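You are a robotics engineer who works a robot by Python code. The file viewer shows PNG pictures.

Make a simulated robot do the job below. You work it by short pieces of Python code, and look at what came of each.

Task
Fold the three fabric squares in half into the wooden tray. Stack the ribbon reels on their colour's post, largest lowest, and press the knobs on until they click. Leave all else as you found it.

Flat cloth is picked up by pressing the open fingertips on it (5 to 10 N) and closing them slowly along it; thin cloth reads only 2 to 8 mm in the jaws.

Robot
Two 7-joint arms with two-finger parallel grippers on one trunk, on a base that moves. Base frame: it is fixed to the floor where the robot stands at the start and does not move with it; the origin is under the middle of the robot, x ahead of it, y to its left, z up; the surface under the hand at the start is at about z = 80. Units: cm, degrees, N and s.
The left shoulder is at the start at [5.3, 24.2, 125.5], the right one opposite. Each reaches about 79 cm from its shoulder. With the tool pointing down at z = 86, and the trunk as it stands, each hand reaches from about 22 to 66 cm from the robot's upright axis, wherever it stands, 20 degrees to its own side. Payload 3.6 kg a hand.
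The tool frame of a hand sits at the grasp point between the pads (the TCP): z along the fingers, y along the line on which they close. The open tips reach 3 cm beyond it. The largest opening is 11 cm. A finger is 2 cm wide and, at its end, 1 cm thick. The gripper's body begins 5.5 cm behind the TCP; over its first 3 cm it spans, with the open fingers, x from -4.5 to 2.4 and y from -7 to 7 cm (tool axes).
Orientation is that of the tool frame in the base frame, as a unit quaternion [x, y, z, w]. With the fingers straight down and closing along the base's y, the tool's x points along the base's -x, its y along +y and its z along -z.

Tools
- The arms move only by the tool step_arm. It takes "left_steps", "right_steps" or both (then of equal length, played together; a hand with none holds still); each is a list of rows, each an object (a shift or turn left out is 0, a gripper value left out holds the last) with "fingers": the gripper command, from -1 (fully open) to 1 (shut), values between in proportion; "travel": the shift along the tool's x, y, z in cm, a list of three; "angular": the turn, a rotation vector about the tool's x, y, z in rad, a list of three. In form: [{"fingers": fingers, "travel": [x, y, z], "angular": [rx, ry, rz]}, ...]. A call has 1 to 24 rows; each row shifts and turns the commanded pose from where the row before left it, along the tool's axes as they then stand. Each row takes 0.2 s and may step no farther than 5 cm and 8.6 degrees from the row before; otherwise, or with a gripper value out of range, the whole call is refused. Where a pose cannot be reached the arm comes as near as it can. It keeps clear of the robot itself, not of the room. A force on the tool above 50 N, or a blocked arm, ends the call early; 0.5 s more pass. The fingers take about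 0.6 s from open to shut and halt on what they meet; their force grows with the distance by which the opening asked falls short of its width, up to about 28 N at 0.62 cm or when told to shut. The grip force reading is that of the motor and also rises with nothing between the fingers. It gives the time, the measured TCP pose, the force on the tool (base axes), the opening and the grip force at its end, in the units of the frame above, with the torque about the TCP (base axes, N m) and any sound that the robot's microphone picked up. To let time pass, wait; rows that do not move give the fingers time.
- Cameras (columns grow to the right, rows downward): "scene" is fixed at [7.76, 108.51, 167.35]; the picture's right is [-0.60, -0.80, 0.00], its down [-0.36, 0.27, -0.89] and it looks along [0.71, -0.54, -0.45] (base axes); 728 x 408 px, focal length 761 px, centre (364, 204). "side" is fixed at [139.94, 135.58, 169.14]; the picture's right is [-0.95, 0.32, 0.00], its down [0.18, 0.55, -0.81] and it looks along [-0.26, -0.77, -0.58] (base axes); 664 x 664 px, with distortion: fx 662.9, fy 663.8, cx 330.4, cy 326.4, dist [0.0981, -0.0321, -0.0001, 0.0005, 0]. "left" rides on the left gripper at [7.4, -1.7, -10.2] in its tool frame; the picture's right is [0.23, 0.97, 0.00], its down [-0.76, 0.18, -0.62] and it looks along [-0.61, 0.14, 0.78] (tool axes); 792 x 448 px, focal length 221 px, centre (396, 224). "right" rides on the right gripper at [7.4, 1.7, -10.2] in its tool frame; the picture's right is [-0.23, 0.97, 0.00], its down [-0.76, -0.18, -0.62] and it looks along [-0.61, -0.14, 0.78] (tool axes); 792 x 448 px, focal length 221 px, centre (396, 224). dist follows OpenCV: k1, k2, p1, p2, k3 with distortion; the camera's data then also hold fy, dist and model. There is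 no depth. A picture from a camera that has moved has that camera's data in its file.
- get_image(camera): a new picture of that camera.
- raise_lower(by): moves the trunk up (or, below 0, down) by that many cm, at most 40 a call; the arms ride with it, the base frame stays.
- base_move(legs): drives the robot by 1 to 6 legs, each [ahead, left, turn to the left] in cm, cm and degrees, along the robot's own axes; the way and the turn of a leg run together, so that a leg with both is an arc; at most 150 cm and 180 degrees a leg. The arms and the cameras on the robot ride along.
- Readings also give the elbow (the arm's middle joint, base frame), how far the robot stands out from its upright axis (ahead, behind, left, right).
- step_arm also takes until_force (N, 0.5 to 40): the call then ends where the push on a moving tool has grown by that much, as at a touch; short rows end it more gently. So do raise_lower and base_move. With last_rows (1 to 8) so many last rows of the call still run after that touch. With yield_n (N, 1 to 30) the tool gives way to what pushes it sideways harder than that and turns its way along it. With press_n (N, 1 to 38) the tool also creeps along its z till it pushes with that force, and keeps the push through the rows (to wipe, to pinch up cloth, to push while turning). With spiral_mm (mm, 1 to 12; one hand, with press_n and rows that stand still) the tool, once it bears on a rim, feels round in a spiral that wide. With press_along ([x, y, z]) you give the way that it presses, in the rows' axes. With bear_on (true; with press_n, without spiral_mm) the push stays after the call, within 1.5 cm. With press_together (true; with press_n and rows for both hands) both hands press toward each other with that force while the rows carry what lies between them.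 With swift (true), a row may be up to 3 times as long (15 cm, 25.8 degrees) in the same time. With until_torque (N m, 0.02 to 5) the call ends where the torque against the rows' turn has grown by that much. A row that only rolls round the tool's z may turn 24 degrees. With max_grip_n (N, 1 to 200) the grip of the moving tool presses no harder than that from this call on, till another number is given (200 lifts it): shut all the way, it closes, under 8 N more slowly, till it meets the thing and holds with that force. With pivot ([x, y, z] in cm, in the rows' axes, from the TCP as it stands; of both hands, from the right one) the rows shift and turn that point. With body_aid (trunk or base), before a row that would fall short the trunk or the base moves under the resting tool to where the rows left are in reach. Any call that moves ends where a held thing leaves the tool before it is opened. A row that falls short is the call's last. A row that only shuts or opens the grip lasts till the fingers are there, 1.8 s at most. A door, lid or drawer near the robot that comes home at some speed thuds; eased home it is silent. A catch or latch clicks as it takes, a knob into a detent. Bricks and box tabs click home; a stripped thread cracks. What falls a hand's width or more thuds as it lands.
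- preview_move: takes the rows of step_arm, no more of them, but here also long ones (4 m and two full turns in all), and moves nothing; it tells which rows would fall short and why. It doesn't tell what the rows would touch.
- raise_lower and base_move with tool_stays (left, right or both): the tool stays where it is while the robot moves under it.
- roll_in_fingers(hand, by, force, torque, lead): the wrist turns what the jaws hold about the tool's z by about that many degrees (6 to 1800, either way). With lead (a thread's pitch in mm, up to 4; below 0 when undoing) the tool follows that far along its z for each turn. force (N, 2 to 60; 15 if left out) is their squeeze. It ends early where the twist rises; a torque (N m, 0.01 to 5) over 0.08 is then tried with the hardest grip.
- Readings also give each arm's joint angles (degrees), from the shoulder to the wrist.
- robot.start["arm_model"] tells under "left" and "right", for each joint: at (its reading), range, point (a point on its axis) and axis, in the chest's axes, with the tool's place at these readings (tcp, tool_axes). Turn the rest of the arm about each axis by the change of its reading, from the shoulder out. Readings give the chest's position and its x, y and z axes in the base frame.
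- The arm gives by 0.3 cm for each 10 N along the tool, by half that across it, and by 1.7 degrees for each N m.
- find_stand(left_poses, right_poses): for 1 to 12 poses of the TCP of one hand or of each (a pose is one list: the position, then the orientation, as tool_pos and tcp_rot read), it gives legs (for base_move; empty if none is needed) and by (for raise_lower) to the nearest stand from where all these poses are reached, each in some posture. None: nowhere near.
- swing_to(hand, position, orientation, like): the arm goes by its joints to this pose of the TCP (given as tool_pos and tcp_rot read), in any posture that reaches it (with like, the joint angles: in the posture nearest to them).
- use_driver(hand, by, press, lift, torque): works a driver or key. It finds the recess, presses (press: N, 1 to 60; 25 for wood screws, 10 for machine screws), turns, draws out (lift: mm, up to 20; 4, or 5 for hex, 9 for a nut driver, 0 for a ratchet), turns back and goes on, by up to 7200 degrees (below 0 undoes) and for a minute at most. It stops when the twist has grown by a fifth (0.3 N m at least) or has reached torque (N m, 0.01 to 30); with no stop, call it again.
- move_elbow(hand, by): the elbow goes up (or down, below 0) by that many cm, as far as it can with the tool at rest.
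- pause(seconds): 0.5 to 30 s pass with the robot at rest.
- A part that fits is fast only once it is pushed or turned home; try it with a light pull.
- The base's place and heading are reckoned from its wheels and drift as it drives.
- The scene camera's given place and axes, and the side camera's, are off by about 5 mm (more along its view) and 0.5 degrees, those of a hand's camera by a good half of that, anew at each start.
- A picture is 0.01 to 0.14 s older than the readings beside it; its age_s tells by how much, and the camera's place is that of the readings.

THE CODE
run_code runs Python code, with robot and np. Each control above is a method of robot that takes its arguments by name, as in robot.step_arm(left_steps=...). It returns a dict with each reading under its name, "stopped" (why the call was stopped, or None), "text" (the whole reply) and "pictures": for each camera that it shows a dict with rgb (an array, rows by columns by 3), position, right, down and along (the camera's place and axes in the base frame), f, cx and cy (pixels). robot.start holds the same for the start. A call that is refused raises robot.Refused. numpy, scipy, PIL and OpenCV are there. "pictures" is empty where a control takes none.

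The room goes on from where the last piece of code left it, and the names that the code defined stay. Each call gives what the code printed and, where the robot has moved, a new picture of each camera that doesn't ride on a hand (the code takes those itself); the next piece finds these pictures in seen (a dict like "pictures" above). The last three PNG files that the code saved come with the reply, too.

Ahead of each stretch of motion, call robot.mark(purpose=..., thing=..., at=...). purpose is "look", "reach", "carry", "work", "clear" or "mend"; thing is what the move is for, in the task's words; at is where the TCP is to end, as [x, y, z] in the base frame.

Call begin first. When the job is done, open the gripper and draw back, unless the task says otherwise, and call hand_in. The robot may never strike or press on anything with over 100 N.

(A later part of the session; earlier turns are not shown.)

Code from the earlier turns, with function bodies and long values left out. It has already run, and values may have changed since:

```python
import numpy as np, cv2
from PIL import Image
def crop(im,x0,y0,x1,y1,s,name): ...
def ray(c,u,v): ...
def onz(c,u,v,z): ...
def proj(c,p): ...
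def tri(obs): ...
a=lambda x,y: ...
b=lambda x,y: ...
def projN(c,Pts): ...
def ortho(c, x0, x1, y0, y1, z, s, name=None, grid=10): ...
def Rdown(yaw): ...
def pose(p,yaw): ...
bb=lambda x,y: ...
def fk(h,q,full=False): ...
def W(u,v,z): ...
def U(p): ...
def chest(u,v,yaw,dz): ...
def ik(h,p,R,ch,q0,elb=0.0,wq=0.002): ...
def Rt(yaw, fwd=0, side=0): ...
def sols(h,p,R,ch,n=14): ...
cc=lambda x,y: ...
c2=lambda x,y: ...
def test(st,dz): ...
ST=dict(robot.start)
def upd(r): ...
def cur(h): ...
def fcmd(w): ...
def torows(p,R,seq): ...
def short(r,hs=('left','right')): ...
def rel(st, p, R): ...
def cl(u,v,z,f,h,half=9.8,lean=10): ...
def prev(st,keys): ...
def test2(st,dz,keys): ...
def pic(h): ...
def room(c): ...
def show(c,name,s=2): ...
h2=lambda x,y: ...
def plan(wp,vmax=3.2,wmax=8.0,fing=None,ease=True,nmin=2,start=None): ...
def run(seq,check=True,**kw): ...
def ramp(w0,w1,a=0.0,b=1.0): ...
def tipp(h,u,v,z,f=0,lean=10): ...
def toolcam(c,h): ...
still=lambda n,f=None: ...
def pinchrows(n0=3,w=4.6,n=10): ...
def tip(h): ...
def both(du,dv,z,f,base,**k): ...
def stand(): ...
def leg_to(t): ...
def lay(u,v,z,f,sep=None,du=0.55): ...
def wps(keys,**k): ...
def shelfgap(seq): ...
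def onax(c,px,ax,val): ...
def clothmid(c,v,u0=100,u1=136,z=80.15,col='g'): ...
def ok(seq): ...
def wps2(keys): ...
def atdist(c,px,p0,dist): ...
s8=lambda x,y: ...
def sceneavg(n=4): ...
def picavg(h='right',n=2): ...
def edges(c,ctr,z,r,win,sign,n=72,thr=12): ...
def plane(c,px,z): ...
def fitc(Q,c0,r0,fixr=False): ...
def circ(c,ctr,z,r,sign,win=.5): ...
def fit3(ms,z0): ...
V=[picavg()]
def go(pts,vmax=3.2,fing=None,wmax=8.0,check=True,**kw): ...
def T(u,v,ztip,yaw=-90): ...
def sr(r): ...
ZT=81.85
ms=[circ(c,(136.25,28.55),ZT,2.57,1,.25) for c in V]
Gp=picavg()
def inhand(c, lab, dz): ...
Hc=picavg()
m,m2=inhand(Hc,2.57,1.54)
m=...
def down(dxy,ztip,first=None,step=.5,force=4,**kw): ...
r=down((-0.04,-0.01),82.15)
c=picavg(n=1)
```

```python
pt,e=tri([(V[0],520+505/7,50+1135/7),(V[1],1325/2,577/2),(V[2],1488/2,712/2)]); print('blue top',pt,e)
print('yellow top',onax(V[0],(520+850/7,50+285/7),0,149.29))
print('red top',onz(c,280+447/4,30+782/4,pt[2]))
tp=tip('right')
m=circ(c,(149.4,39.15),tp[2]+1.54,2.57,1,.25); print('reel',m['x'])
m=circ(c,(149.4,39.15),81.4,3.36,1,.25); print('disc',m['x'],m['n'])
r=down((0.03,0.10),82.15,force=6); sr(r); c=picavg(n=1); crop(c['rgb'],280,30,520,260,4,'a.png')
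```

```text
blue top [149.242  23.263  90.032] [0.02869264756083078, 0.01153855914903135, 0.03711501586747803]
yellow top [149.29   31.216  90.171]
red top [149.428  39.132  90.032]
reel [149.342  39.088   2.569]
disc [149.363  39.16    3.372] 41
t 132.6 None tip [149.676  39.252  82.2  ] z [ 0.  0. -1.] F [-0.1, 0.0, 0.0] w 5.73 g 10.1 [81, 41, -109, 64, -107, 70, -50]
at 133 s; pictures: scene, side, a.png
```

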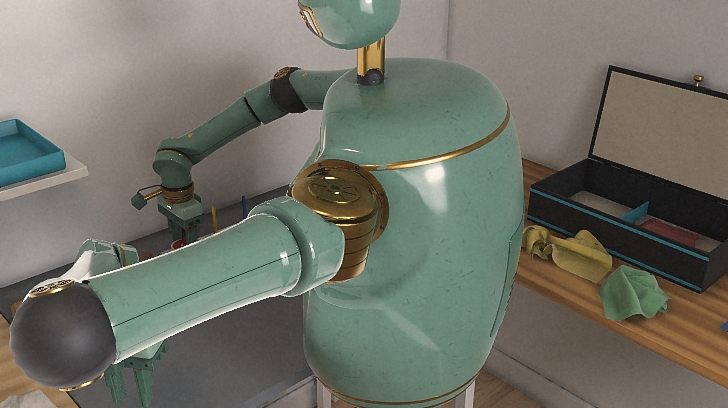

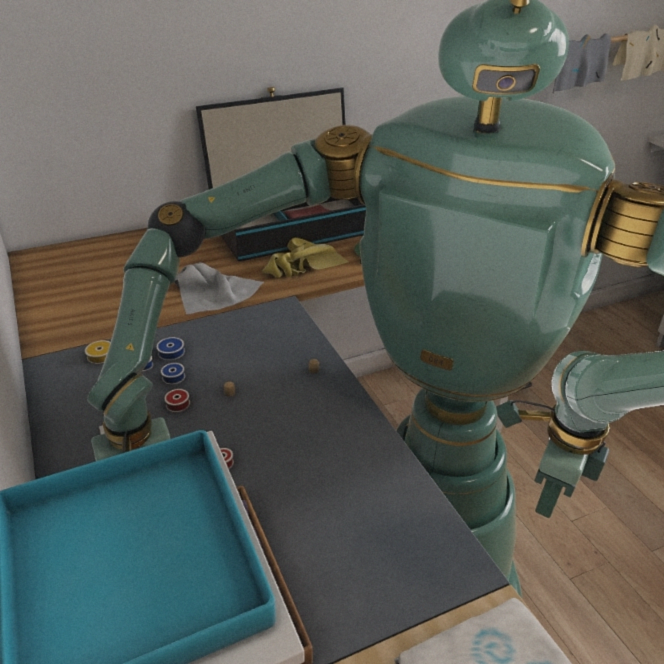

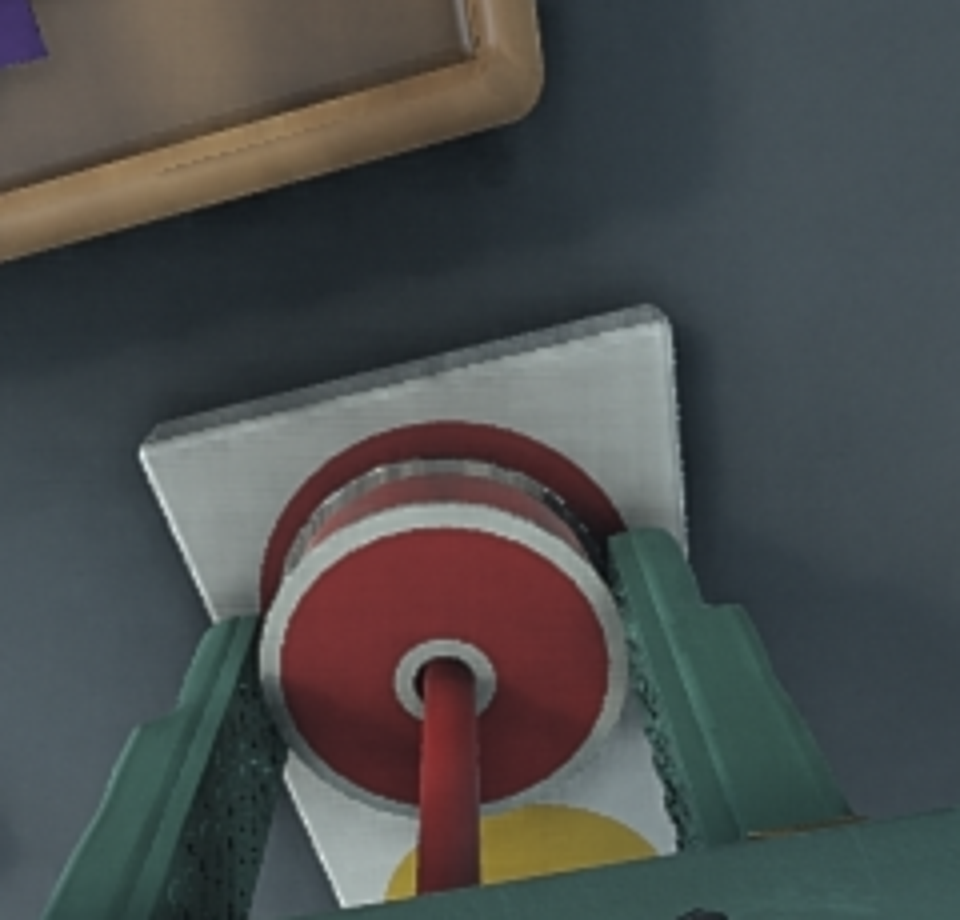

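```python
POST={'r':np.array([149.39,39.18]),'y':np.array([149.30,31.20]),'b':np.array([149.22,23.23])}
LAB={'L':2.57,'M':2.02,'S':1.48}; DIA={'L':5.75,'M':4.68,'S':3.6}
CN={'r':'red','y':'yellow','b':'blue'};SN={'L':'large','M':'middle','S':'small'}
nm_=lambda k:'%s %s ribbon reel'%(SN[k[1]],CN[k[0]])
EST={}
for k,g in dict(rM=(138.35,17.8),rS=(134.9,36.5)).items():
    EST[k]=circ(V[0],g,ZT,LAB[k[1]],1,.25)['x'][:2]
def tgt(xy,ztip,yaw=-90):
    R=Rt(yaw); return (np.array([xy[0],xy[1],ztip+3.0])+0.34*R[:,1],R)
def release(k,w=None):
    robot.mark(purpose='clear',thing=nm_(k),at=W(*(cur('right')[0][:2]),94).tolist())
    return upd(robot.step_arm(right_steps=still(1,fcmd(w or DIA[k[1]]+1.2))))
def approach(k,yaw=-90,via=None,wopen=None,zh=83.4):
    w0=ST['right_gripper_width']; w1=wopen or DIA[k[1]]+1.6
    t=tip('right'); g=EST[k]; p1,R1=tgt(g,zh,yaw)
    robot.mark(purpose='reach',thing=nm_(k),at=W(p1[0],p1[1],83.3).tolist())
    dv=np.clip(g[1]-t[1],-3,0)
    if via is None:
        mid=.42*t[:2]+.58*p1[:2]
        via=[T(t[0],t[1]+.25*dv,max(88.0,t[2]+1.5)),T(t[0]-1.2,t[1]+dv,91.3),T(mid[0],mid[1],91.0,(-90+yaw)/2),T(*(.1*t[:2]+.9*p1[:2]),87,yaw)]
    r=go(via+[(p1,R1)],vmax=3.4,fing=ramp(w0,w1,.3,.7)); sr(r)
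    return picavg()
def grasp(k,c,yaw=-90):
    m=circ(c,EST[k],ZT,LAB[k[1]],1,.25); m2=circ(c,m['x'],ZT,.8,-1,.15)
    print('seen',m['x'],m['n'],m2['x'])
    assert m['n']>45 and abs(m['x'][2]-LAB[k[1]])<.08 and np.hypot(*(m['x'][:2]-m2['x'][:2]))<.08
    r=go([tgt(m['x'],80.3,yaw)],vmax=1.8)
    r=upd(robot.step_arm(right_steps=still(1,1.0),max_grip_n=12)); sr(r)
    assert abs(r['right_gripper_width']-DIA[k[1]])<.35
    c=picavg(); dz=ZT-tip('right')[2]; m,m2=inhand(c,LAB[k[1]],dz); print('in hand',m['x'],m['n'],m2['x'],'dz',round(dz,2))
    return dict(k=k,dz=dz,off=m['x'][:2],c=c)
r=release('rL'); sr(r)
c=approach('rM'); show(c,'a.png',1)
g=grasp('rM',c); show(g['c'],'b.png',1)
```

```text
t 133.2 None tip [149.642  39.215  82.15 ] z [ 0.  0. -1.] F [0.0, 0.2, 0.2] w 6.92 g 0.1 [81, 41, -109, 64, -107, 70, -50]
t 136.0 None tip [138.66   17.616  83.43 ] z [ 0.     0.003 -1.   ] F [-0.3, 0.1, 0.0] w 6.31 g 0.0 [84, 84, -118, 108, -122, 63, -43]
seen [138.442  17.621   2.021] 72 [138.443  17.622   0.799]
t 138.5 None tip [138.851  17.62   80.26 ] z [ 0.  0. -1.] F [-0.5, 0.0, 0.3] w 4.63 g 10.8 [80, 79, -119, 103, -121, 56, -40]
in hand [-0.022 -0.337  2.02 ] 72 [-0.023 -0.336  0.798] dz 1.59
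at 139 s; pictures: scene, side, a.png, b.png
```

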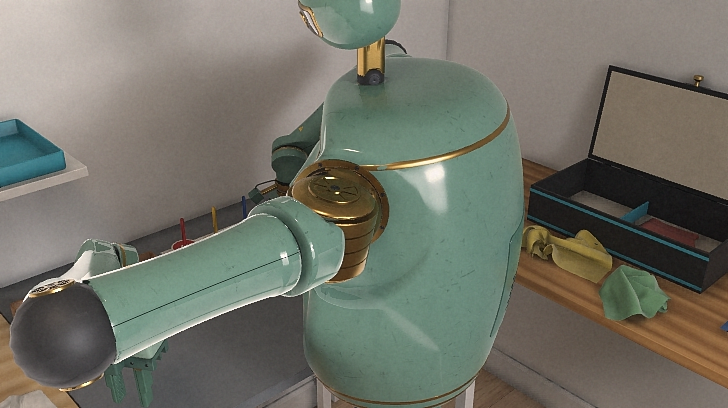

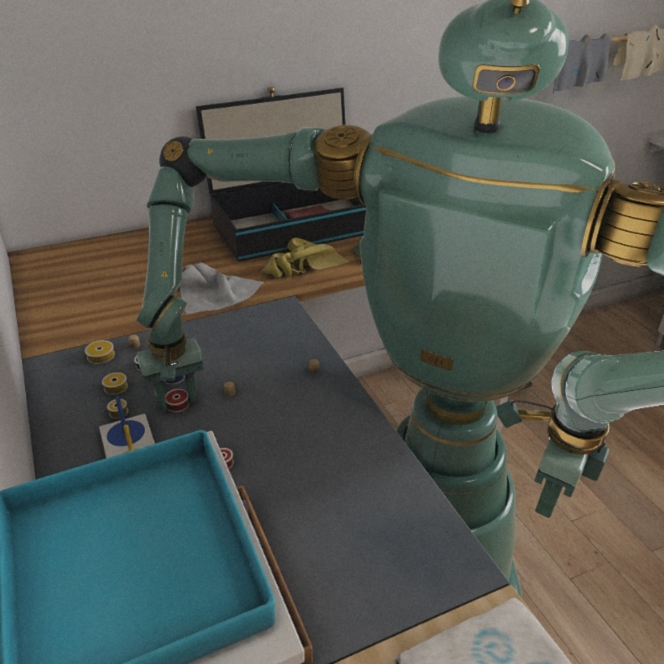

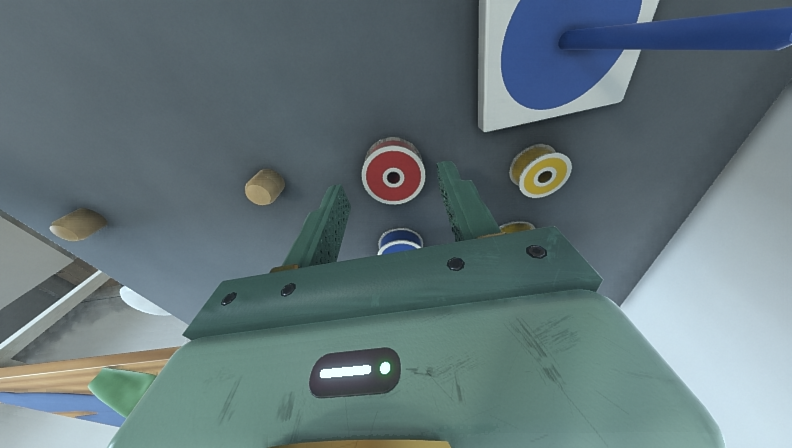

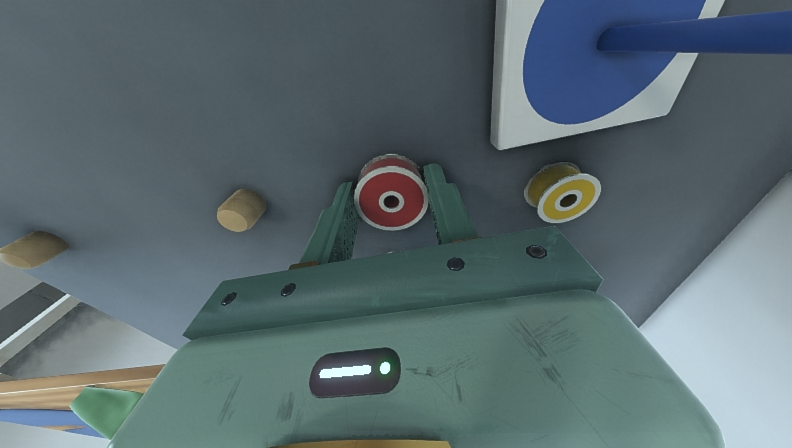

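```python
def carry(g,via=None):
    k=g['k']; P_=POST[k[0]]; R=Rt(-90); xy=P_-(R[:2,:2]@g['off']); t=tip('right')
    lvl='LMS'.index(k[1]); g['zend']=81.4+2.0*(lvl+1)-g['dz']+.28
    robot.mark(purpose='carry',thing=nm_(k),at=W(xy[0],xy[1],g['zend']+3).tolist())
    if via is None:
        via=[T(*(.95*t[:2]+.05*xy),85.5,g.get('yaw',-90)),T(*(.68*t[:2]+.32*xy),91.2,(g.get('yaw',-90)-90)/2),T(*(.25*t[:2]+.75*xy),91.8)]
    r=go(via+[T(xy[0],xy[1],91.35)],vmax=3.2); sr(r)
    c=picavg(); tp=tip('right')
    m=circ(c,tp[:2]+R[:2,:2]@g['off'],tp[2]+g['dz'],LAB[k[1]],1,.25)
    d=circ(c,P_,81.4,3.36,1,.2)
    b_=circ(c,P_,81.4+2.0*lvl,LAB['LMS'[lvl-1]],1,.2) if lvl else None
    print('held',m['x'],m['n'],'disc',d and (d['x'],d['n']),'below',b_ and (b_['x'],b_['n']))
    ref=P_
    if d and d['n']>=30 and abs(d['x'][2]-3.36)<.05 and np.hypot(*(d['x'][:2]-P_))<.3: ref=d['x'][:2]*.6+P_*.4
    g['d']=ref-m['x'][:2]; g['ch']=c; print('shift',g['d']); assert abs(m['x'][2]-LAB[k[1]])<.06 and np.hypot(*g['d'])<.5
    return g
def thread(g):
    r=down(g['d'],g['zend'],force=7); sr(r); c=picavg(n=1)
    Image.fromarray(np.hstack([g['ch']['rgb'][30:270,280:520],c['rgb'][30:270,280:520]])).resize((1440,720),Image.BICUBIC).save('a.png')
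    return r['stopped'] is None or tip('right')[2]<g['zend']+.35
g=carry(g); okk=thread(g); print(okk)
```

```text
t 141.1 None tip [149.709  39.269  91.27 ] z [-0.003  0.    -1.   ] F [-0.4, 0.0, 0.0] w 4.62 g 10.3 [93, 46, -110, 75, -109, 81, -50]
held [149.378  39.231   2.023] 72 disc (array([149.356,  39.176,   3.368]), 47) below (array([149.307,  39.272,   2.561]), 51)
shift [-0.009 -0.054]
t 144.6 None tip [149.748  39.145  84.16 ] z [-0.003  0.    -1.   ] F [-0.2, 0.0, -0.1] w 4.62 g 10.3 [83, 42, -109, 67, -108, 73, -50]
True
at 145 s; pictures: scene, side, a.png
```

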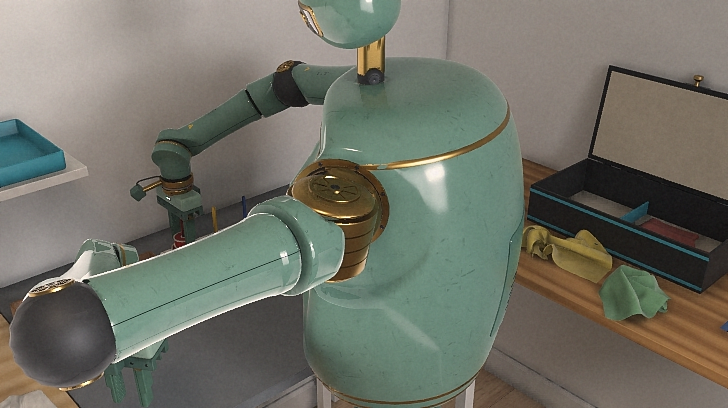

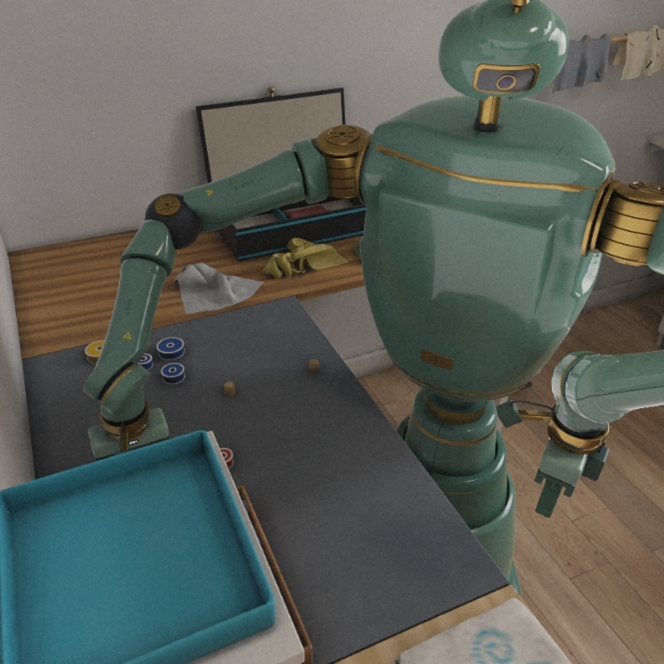

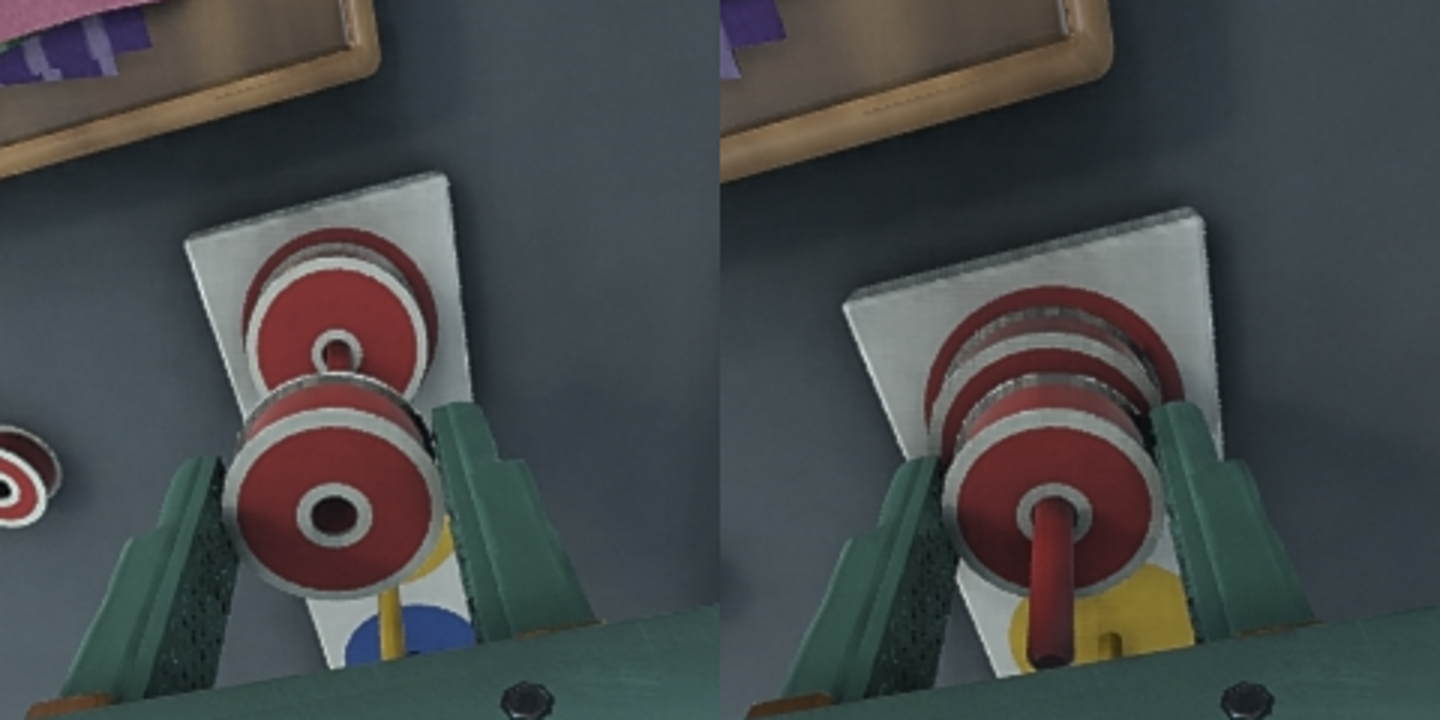

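```python
release('rM')
c=approach('rS'); g=grasp('rS',c); g=carry(g); okk=thread(g); print(okk)
for k,gu in dict(yS=(149.1,15.4),yM=(148.6,7.3)).items():
    for cc_ in (V[0],):
        m=circ(cc_,gu,ZT,LAB[k[1]],1,.4); print(k,m and (m['x'],m['n']))
# table map of the remaining things, from the earlier right-hand picture and the side camera
ortho(room(robot.get_image(camera='side')['pictures']['side']),105,160,-10,45,82.1,16,'b.png',5);
```

```text
t 147.8 None tip [135.21   36.498  83.44 ] z [-0.    -0.003 -1.   ] F [-0.1, 0.1, 0.1] w 5.22 g 0.1 [84, 54, -115, 106, -127, 71, -17]
seen [134.876  36.545   1.476] 72 [134.873  36.544   0.799]
t 150.0 None tip [135.271  36.642  80.39 ] z [ 0.003 -0.    -1.   ] F [0.1, -0.5, 1.2] w 3.53 g 7.2 [80, 52, -114, 102, -128, 67, -15]
in hand [-0.068 -0.326  1.478] 72 [-0.07  -0.328  0.796] dz 1.46
t 152.2 None tip [149.754  39.214  91.33 ] z [-0.003  0.    -1.   ] F [-0.5, 0.1, -0.1] w 3.51 g 11.0 [92, 47, -109, 75, -110, 82, -50]
held [149.418  39.151   1.478] 72 disc (array([149.335,  39.165,   3.379]), 46) below (array([149.352,  39.092,   2.021]), 53)
shift [-0.061  0.02 ]
t 154.8 None tip [149.679  39.272  86.08 ] z [-0.003  0.    -1.   ] F [-0.4, 0.0, 0.3] w 3.51 g 11.0 [85, 44, -108, 70, -109, 76, -50]
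True
yS (array([149.266,  15.238,   1.436]), 43)
yM None
at 155 s; pictures: scene, side, a.png, b.png
```

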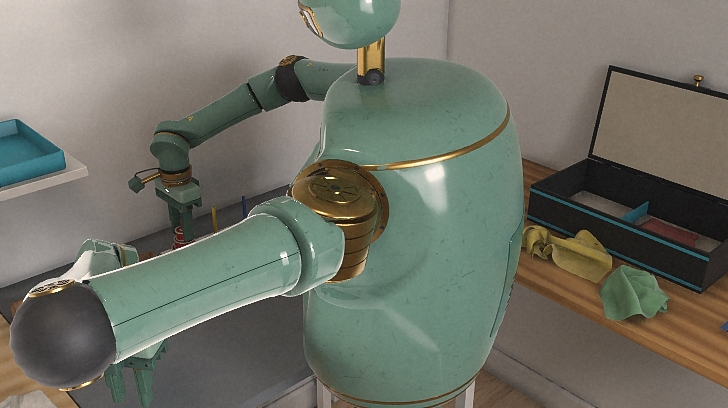

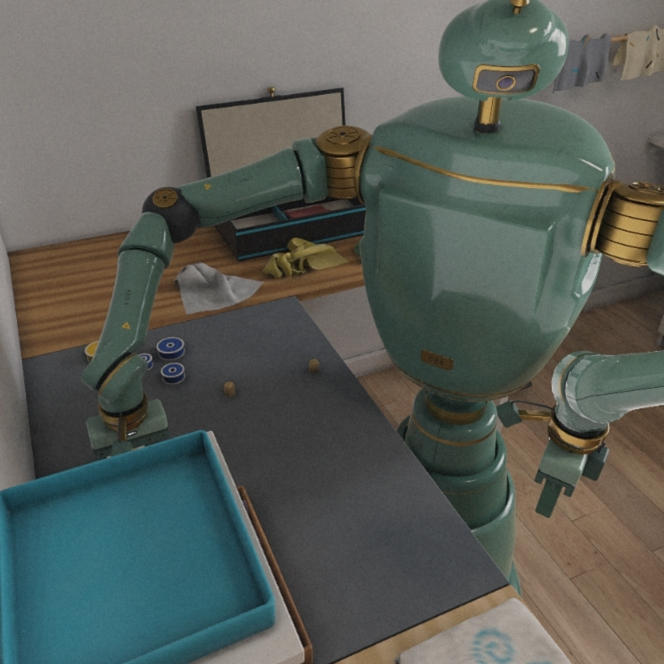

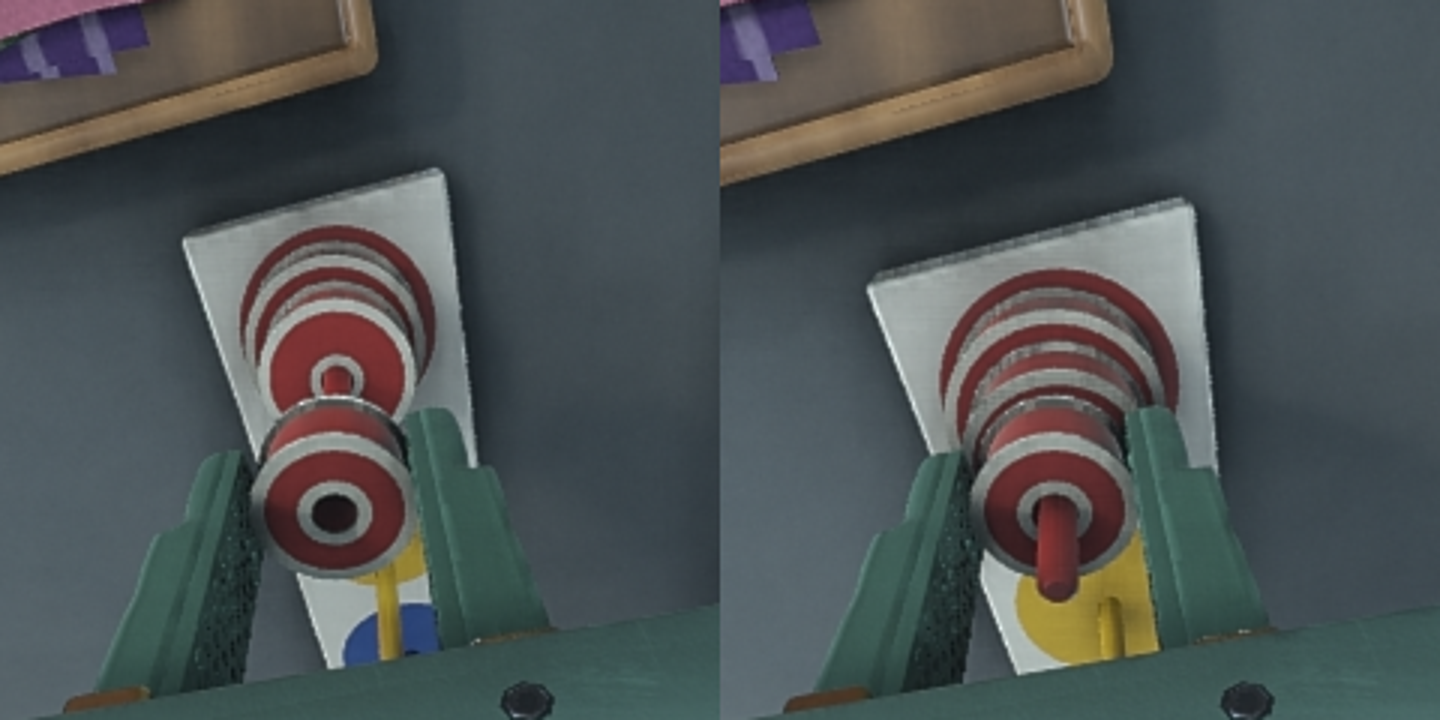

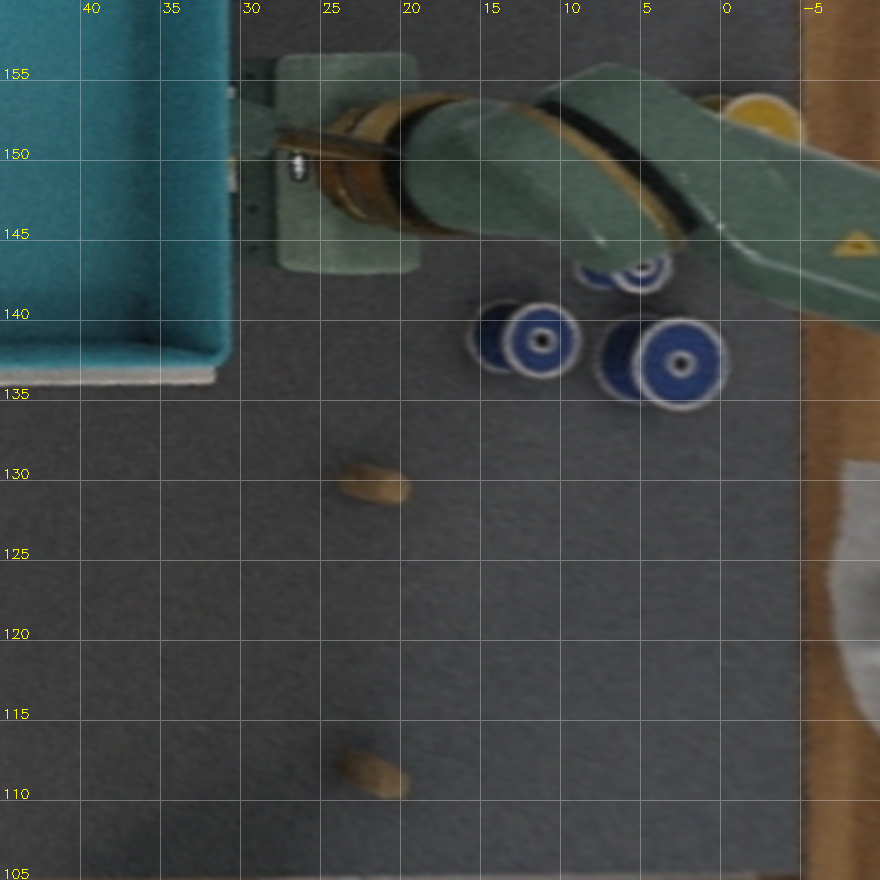

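```python
EST.update(yL=np.array([149.55,-4.75]),yM=np.array([148.55,7.25]),yS=np.array([149.3,15.2]),bL=np.array([135.6,.25]),bM=np.array([137.15,9.0]),bS=np.array([141.85,2.75]))
def refine(k,c,win=.7):
    m=circ(c,EST[k],ZT,LAB[k[1]],1,win)
    if m and m['n']>40 and abs(m['x'][2]-LAB[k[1]])<.1: print('refined',k,EST[k],m['x'],m['n']); EST[k]=m['x'][:2]
    else: print('no fit',k,m and (m['x'],m['n']))
release('rS')
t=tip('right')
c=approach('yL',via=[T(t[0],t[1]-1,89.5),T(t[0],t[1]-6,91.6),T(149.7,20,91.3),T(149.8,1,87.5)]); show(c,'b.png',2)
for k in ('yL','yM','bS','bL'): refine(k,c)
CY=c
g=grasp('yL',c)
```

```text
t 159.2 None tip [149.909  -4.76   83.43 ] z [ 0.003  0.006 -1.   ] F [-0.4, 0.1, 0.0] w 7.31 g 0.0 [76, 82, -117, 55, -77, 61, -109]
refined yL [149.55  -4.75] [149.636  -4.861   2.557] 72
no fit yM None
refined bS [141.85   2.75] [141.964   2.634   1.487] 72
refined bL [135.6    0.25] [135.588   0.283   2.594] 72
seen [149.636  -4.861   2.557] 72 [149.635  -4.862   0.794]
t 161.9 None tip [149.931  -4.89   80.2  ] z [-0.003  0.    -1.   ] F [-1.0, -0.1, 1.2] w 5.56 g 11.1 [71, 76, -122, 47, -64, 56, -113]
in hand [ 0.044 -0.365  2.55 ] 72 [ 0.046 -0.361  0.791] dz 1.65
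at 162 s; pictures: scene, side, b.png
```

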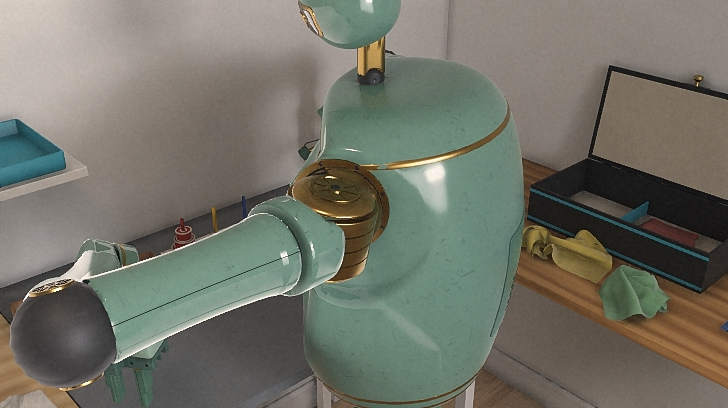

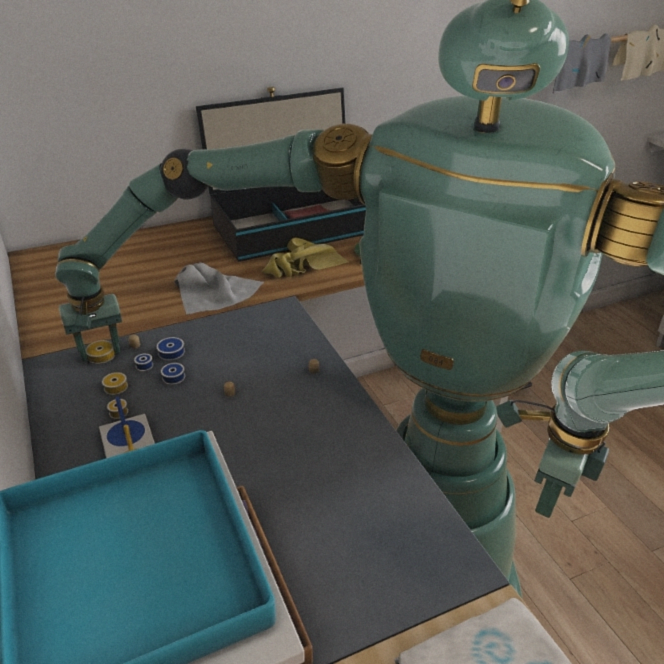

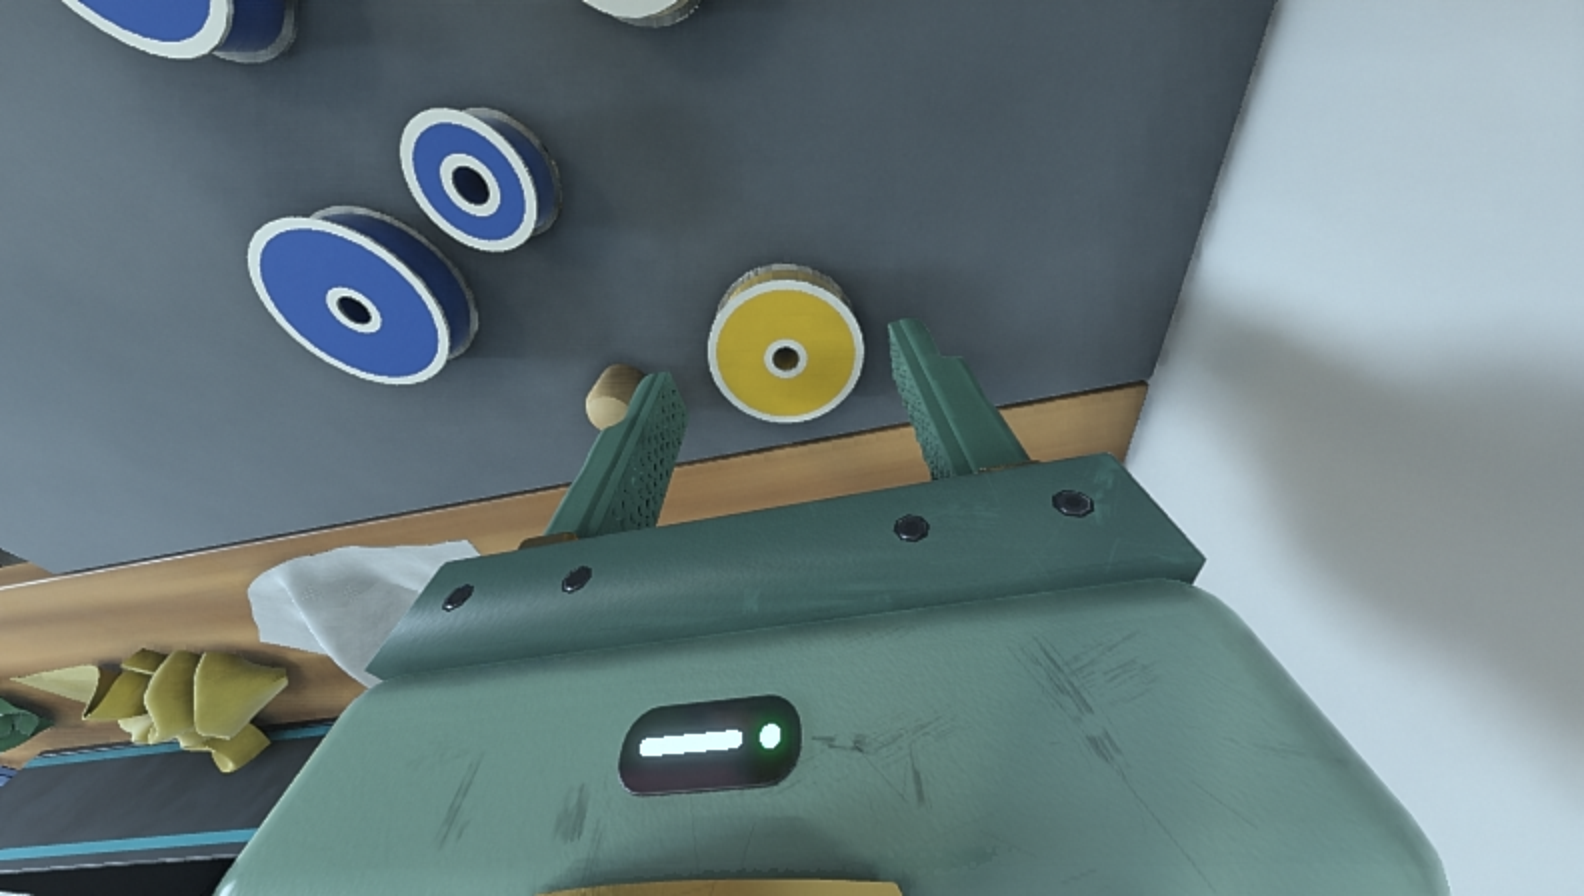

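```python
LAB={'L':2.567,'M':2.021,'S':1.478}
def retune(g):
    k=g['k']; m,m2=inhand(g['c'],LAB[k[1]],g['dz'])
    e=(m['x'][2]+m2['x'][2])/(LAB[k[1]]+.798)-1; g['dz']+=float(np.clip(e*11.6,-.2,.2))
    m,m2=inhand(g['c'],LAB[k[1]],g['dz']); g['off']=m['x'][:2]; print('retuned dz',round(g['dz'],2),m['x']); return g
g=retune(g); g=carry(g); okk=thread(g); print(okk)
```

```text
retuned dz 1.57 [-0.007 -0.379  2.568]
t 165.2 None tip [149.553  31.323  91.28 ] z [-0.    -0.006 -1.   ] F [-0.3, -0.1, 0.0] w 5.56 g 10.9 [95, 59, -113, 84, -110, 80, -53]
held [149.221  31.313   2.573] 72 disc (array([149.307,  31.173,   3.381]), 49) below None
shift [ 0.083 -0.129]
t 169.4 None tip [149.692  31.133  82.   ] z [-0.002 -0.004 -1.   ] F [-0.1, 0.1, -0.2] w 5.56 g 10.8 [82, 53, -111, 73, -107, 68, -52]
True
at 169 s; pictures: scene, side, a.png
```

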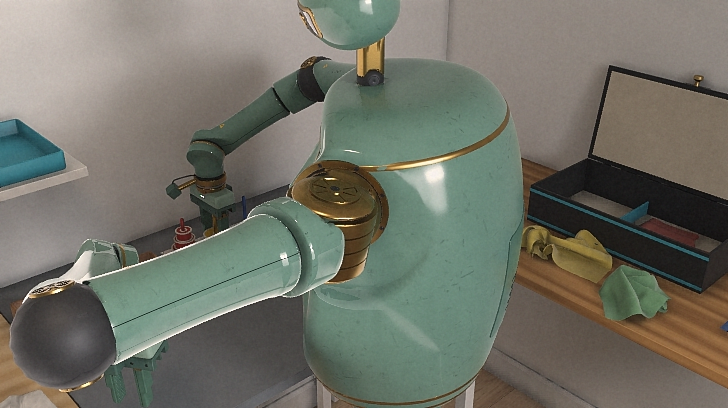

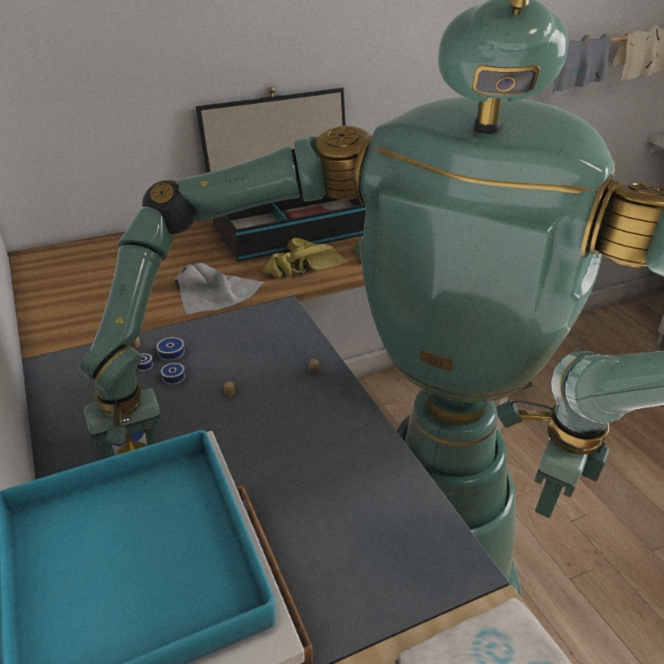

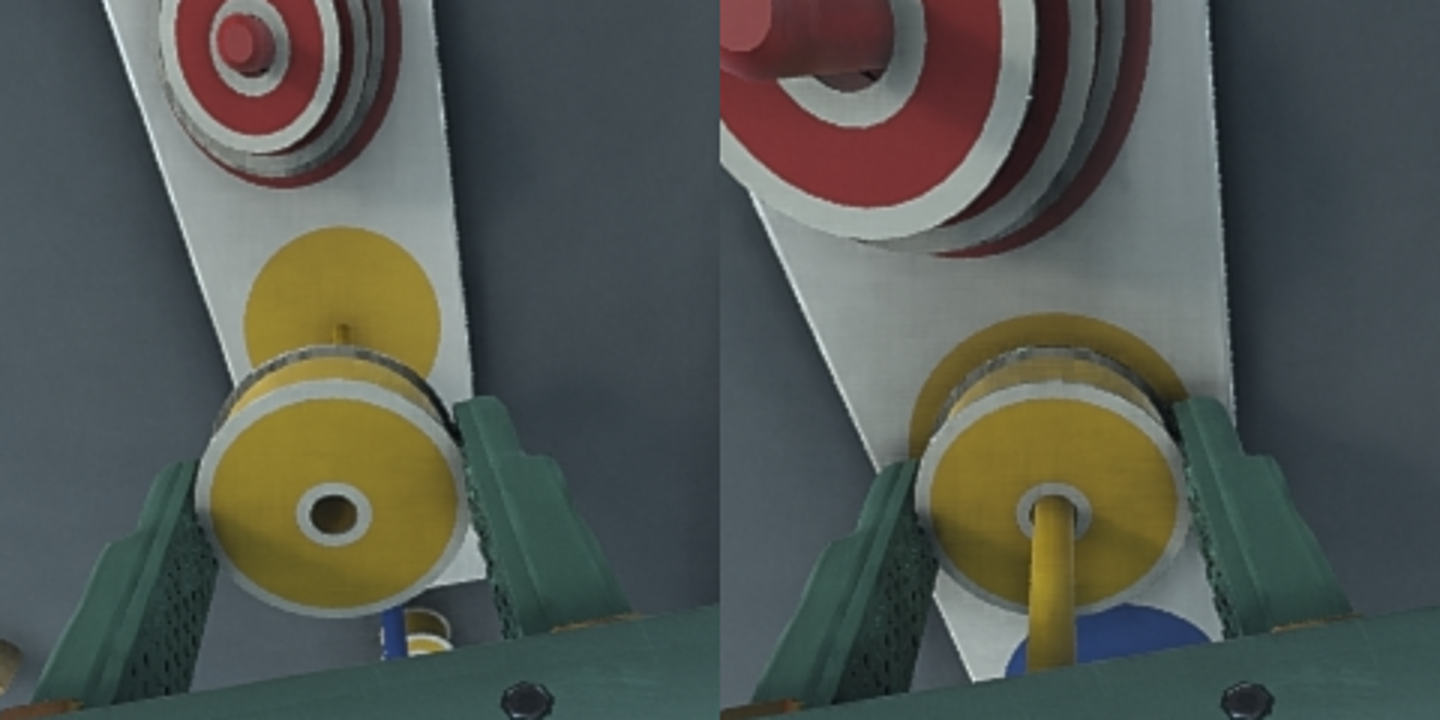

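```python
release('yL'); t=tip('right')
c=approach('yM',via=[T(t[0],t[1]-1.2,85),T(149.4,20,86.3),T(149.0,11,85.2)])
refine('yM',c); refine('yS',c); refine('bM',c)
g=retune(grasp('yM',c)); g=carry(g); okk=thread(g); print(okk)
```

```text
t 172.4 None tip [148.876   7.215  83.44 ] z [ 0.004 -0.002 -1.   ] F [-0.3, 0.2, 0.1] w 6.36 g 0.1 [80, 82, -112, 76, -99, 62, -79]
refined yM [148.55   7.25] [148.603   7.2     2.015] 72
refined yS [149.3  15.2] [149.478  15.116   1.479] 58
refined bM [137.15   9.  ] [137.195   9.007   2.036] 72
seen [148.603   7.2     2.015] 72 [148.604   7.199   0.797]
t 175.0 None tip [148.933   7.258  80.3  ] z [-0.001  0.001 -1.   ] F [-0.8, -0.2, 1.1] w 4.61 g 10.4 [78, 77, -118, 71, -92, 55, -79]
in hand [ 0.005 -0.342  2.015] 72 [ 0.006 -0.337  0.791] dz 1.55
retuned dz 1.49 [-0.029 -0.351  2.024]
t 177.6 None tip [149.537  31.298  91.29 ] z [-0.002 -0.004 -1.   ] F [-0.2, 0.0, -0.2] w 4.61 g 10.8 [91, 59, -108, 84, -113, 82, -54]
held [149.207  31.263   2.025] 72 disc (array([149.281,  31.169,   3.388]), 45) below (array([149.288,  31.091,   2.572]), 48)
shift [ 0.082 -0.082]
t 181.3 None tip [149.648  31.16   84.22 ] z [ 0.  0. -1.] F [-0.2, 0.0, -0.1] w 4.61 g 10.7 [81, 55, -107, 76, -111, 72, -53]
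True
at 181 s; pictures: scene, side, a.png
```

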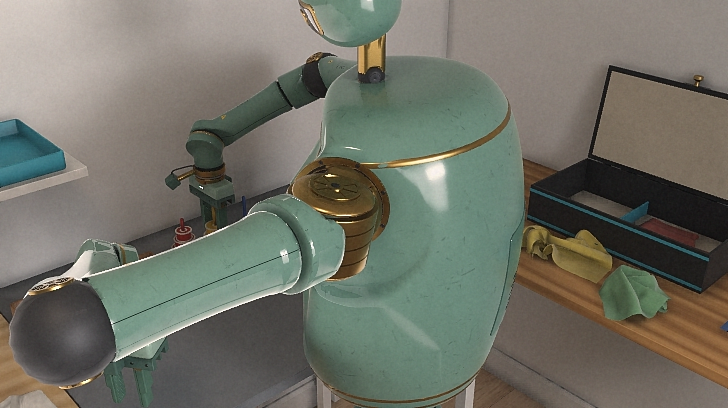

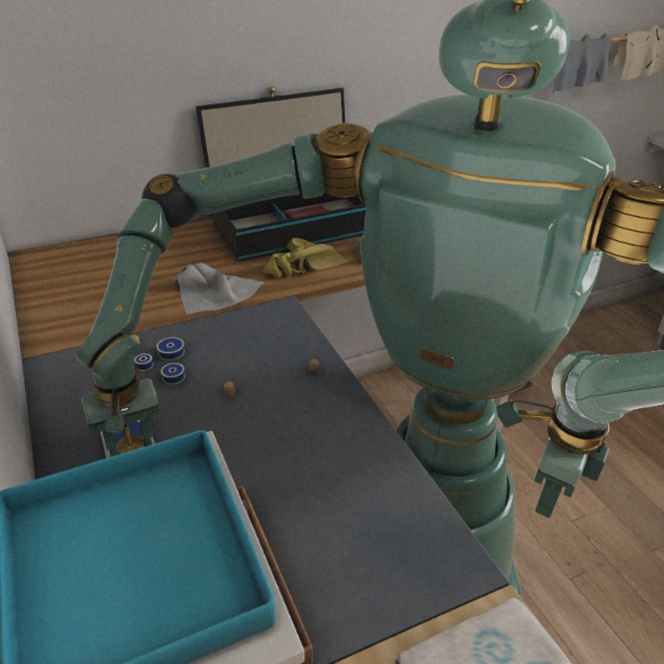

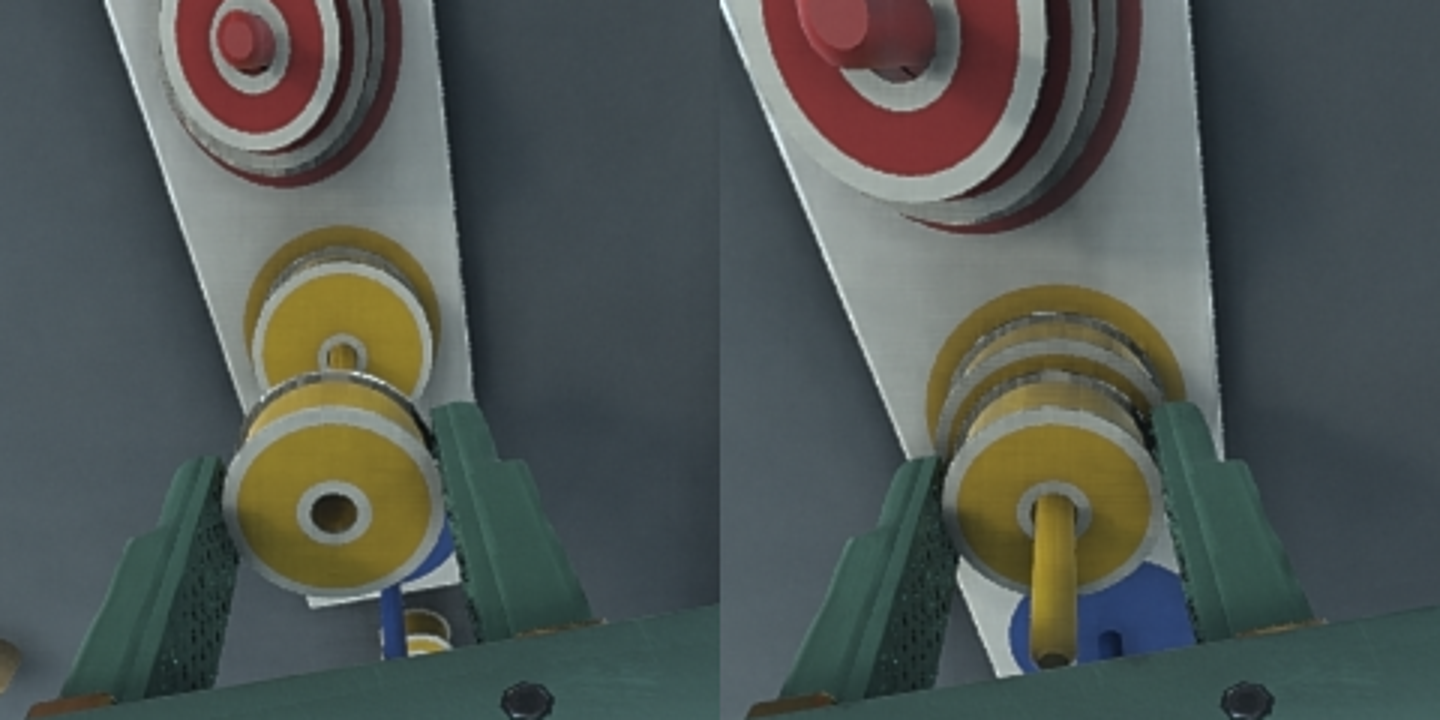

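```python
release('yM'); t=tip('right')
c=approach('yS',via=[T(t[0],t[1]-1.2,86),T(149.7,23,86.6),T(149.8,17,85.2)])
refine('yS',c)
g=retune(grasp('yS',c)); t=tip('right')
g=carry(g,via=[T(t[0],t[1]+.2,86),T(t[0],t[1]+2.2,90.9),T(149.7,23.5,91.9)]); okk=thread(g); print(okk)
```

```text
t 183.9 None tip [149.748  15.129  83.37 ] z [-0.003  0.006 -1.   ] F [-0.2, 0.1, 0.0] w 5.11 g 0.0 [77, 74, -107, 77, -105, 65, -69]
refined yS [149.478  15.116] [149.437  15.151   1.475] 72
seen [149.438  15.151   1.475] 72 [149.434  15.151   0.793]
t 186.3 None tip [149.833  15.151  80.25 ] z [ 0.004 -0.002 -1.   ] F [0.4, 0.6, 1.2] w 3.54 g 10.5 [72, 70, -106, 73, -102, 60, -69]
in hand [-0.013 -0.291  1.472] 72 [-0.014 -0.292  0.791] dz 1.6
retuned dz 1.53 [-0.056 -0.302  1.481]
t 188.4 None tip [149.655  31.34   91.35 ] z [ 0.  0. -1.] F [-0.1, 0.2, -0.1] w 3.53 g 10.6 [92, 60, -108, 84, -113, 82, -54]
held [149.29   31.306   1.481] 72 disc (array([149.295,  31.171,   3.393]), 51) below (array([149.312,  31.115,   2.027]), 52)
shift [ 0.006 -0.123]
t 191.0 None tip [149.637  31.15   86.14 ] z [ 0.     0.003 -1.   ] F [1.4, 2.0, 0.8] w 3.53 g 10.6 [85, 57, -107, 80, -112, 75, -53]
True
at 191 s; pictures: scene, side, a.png
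```

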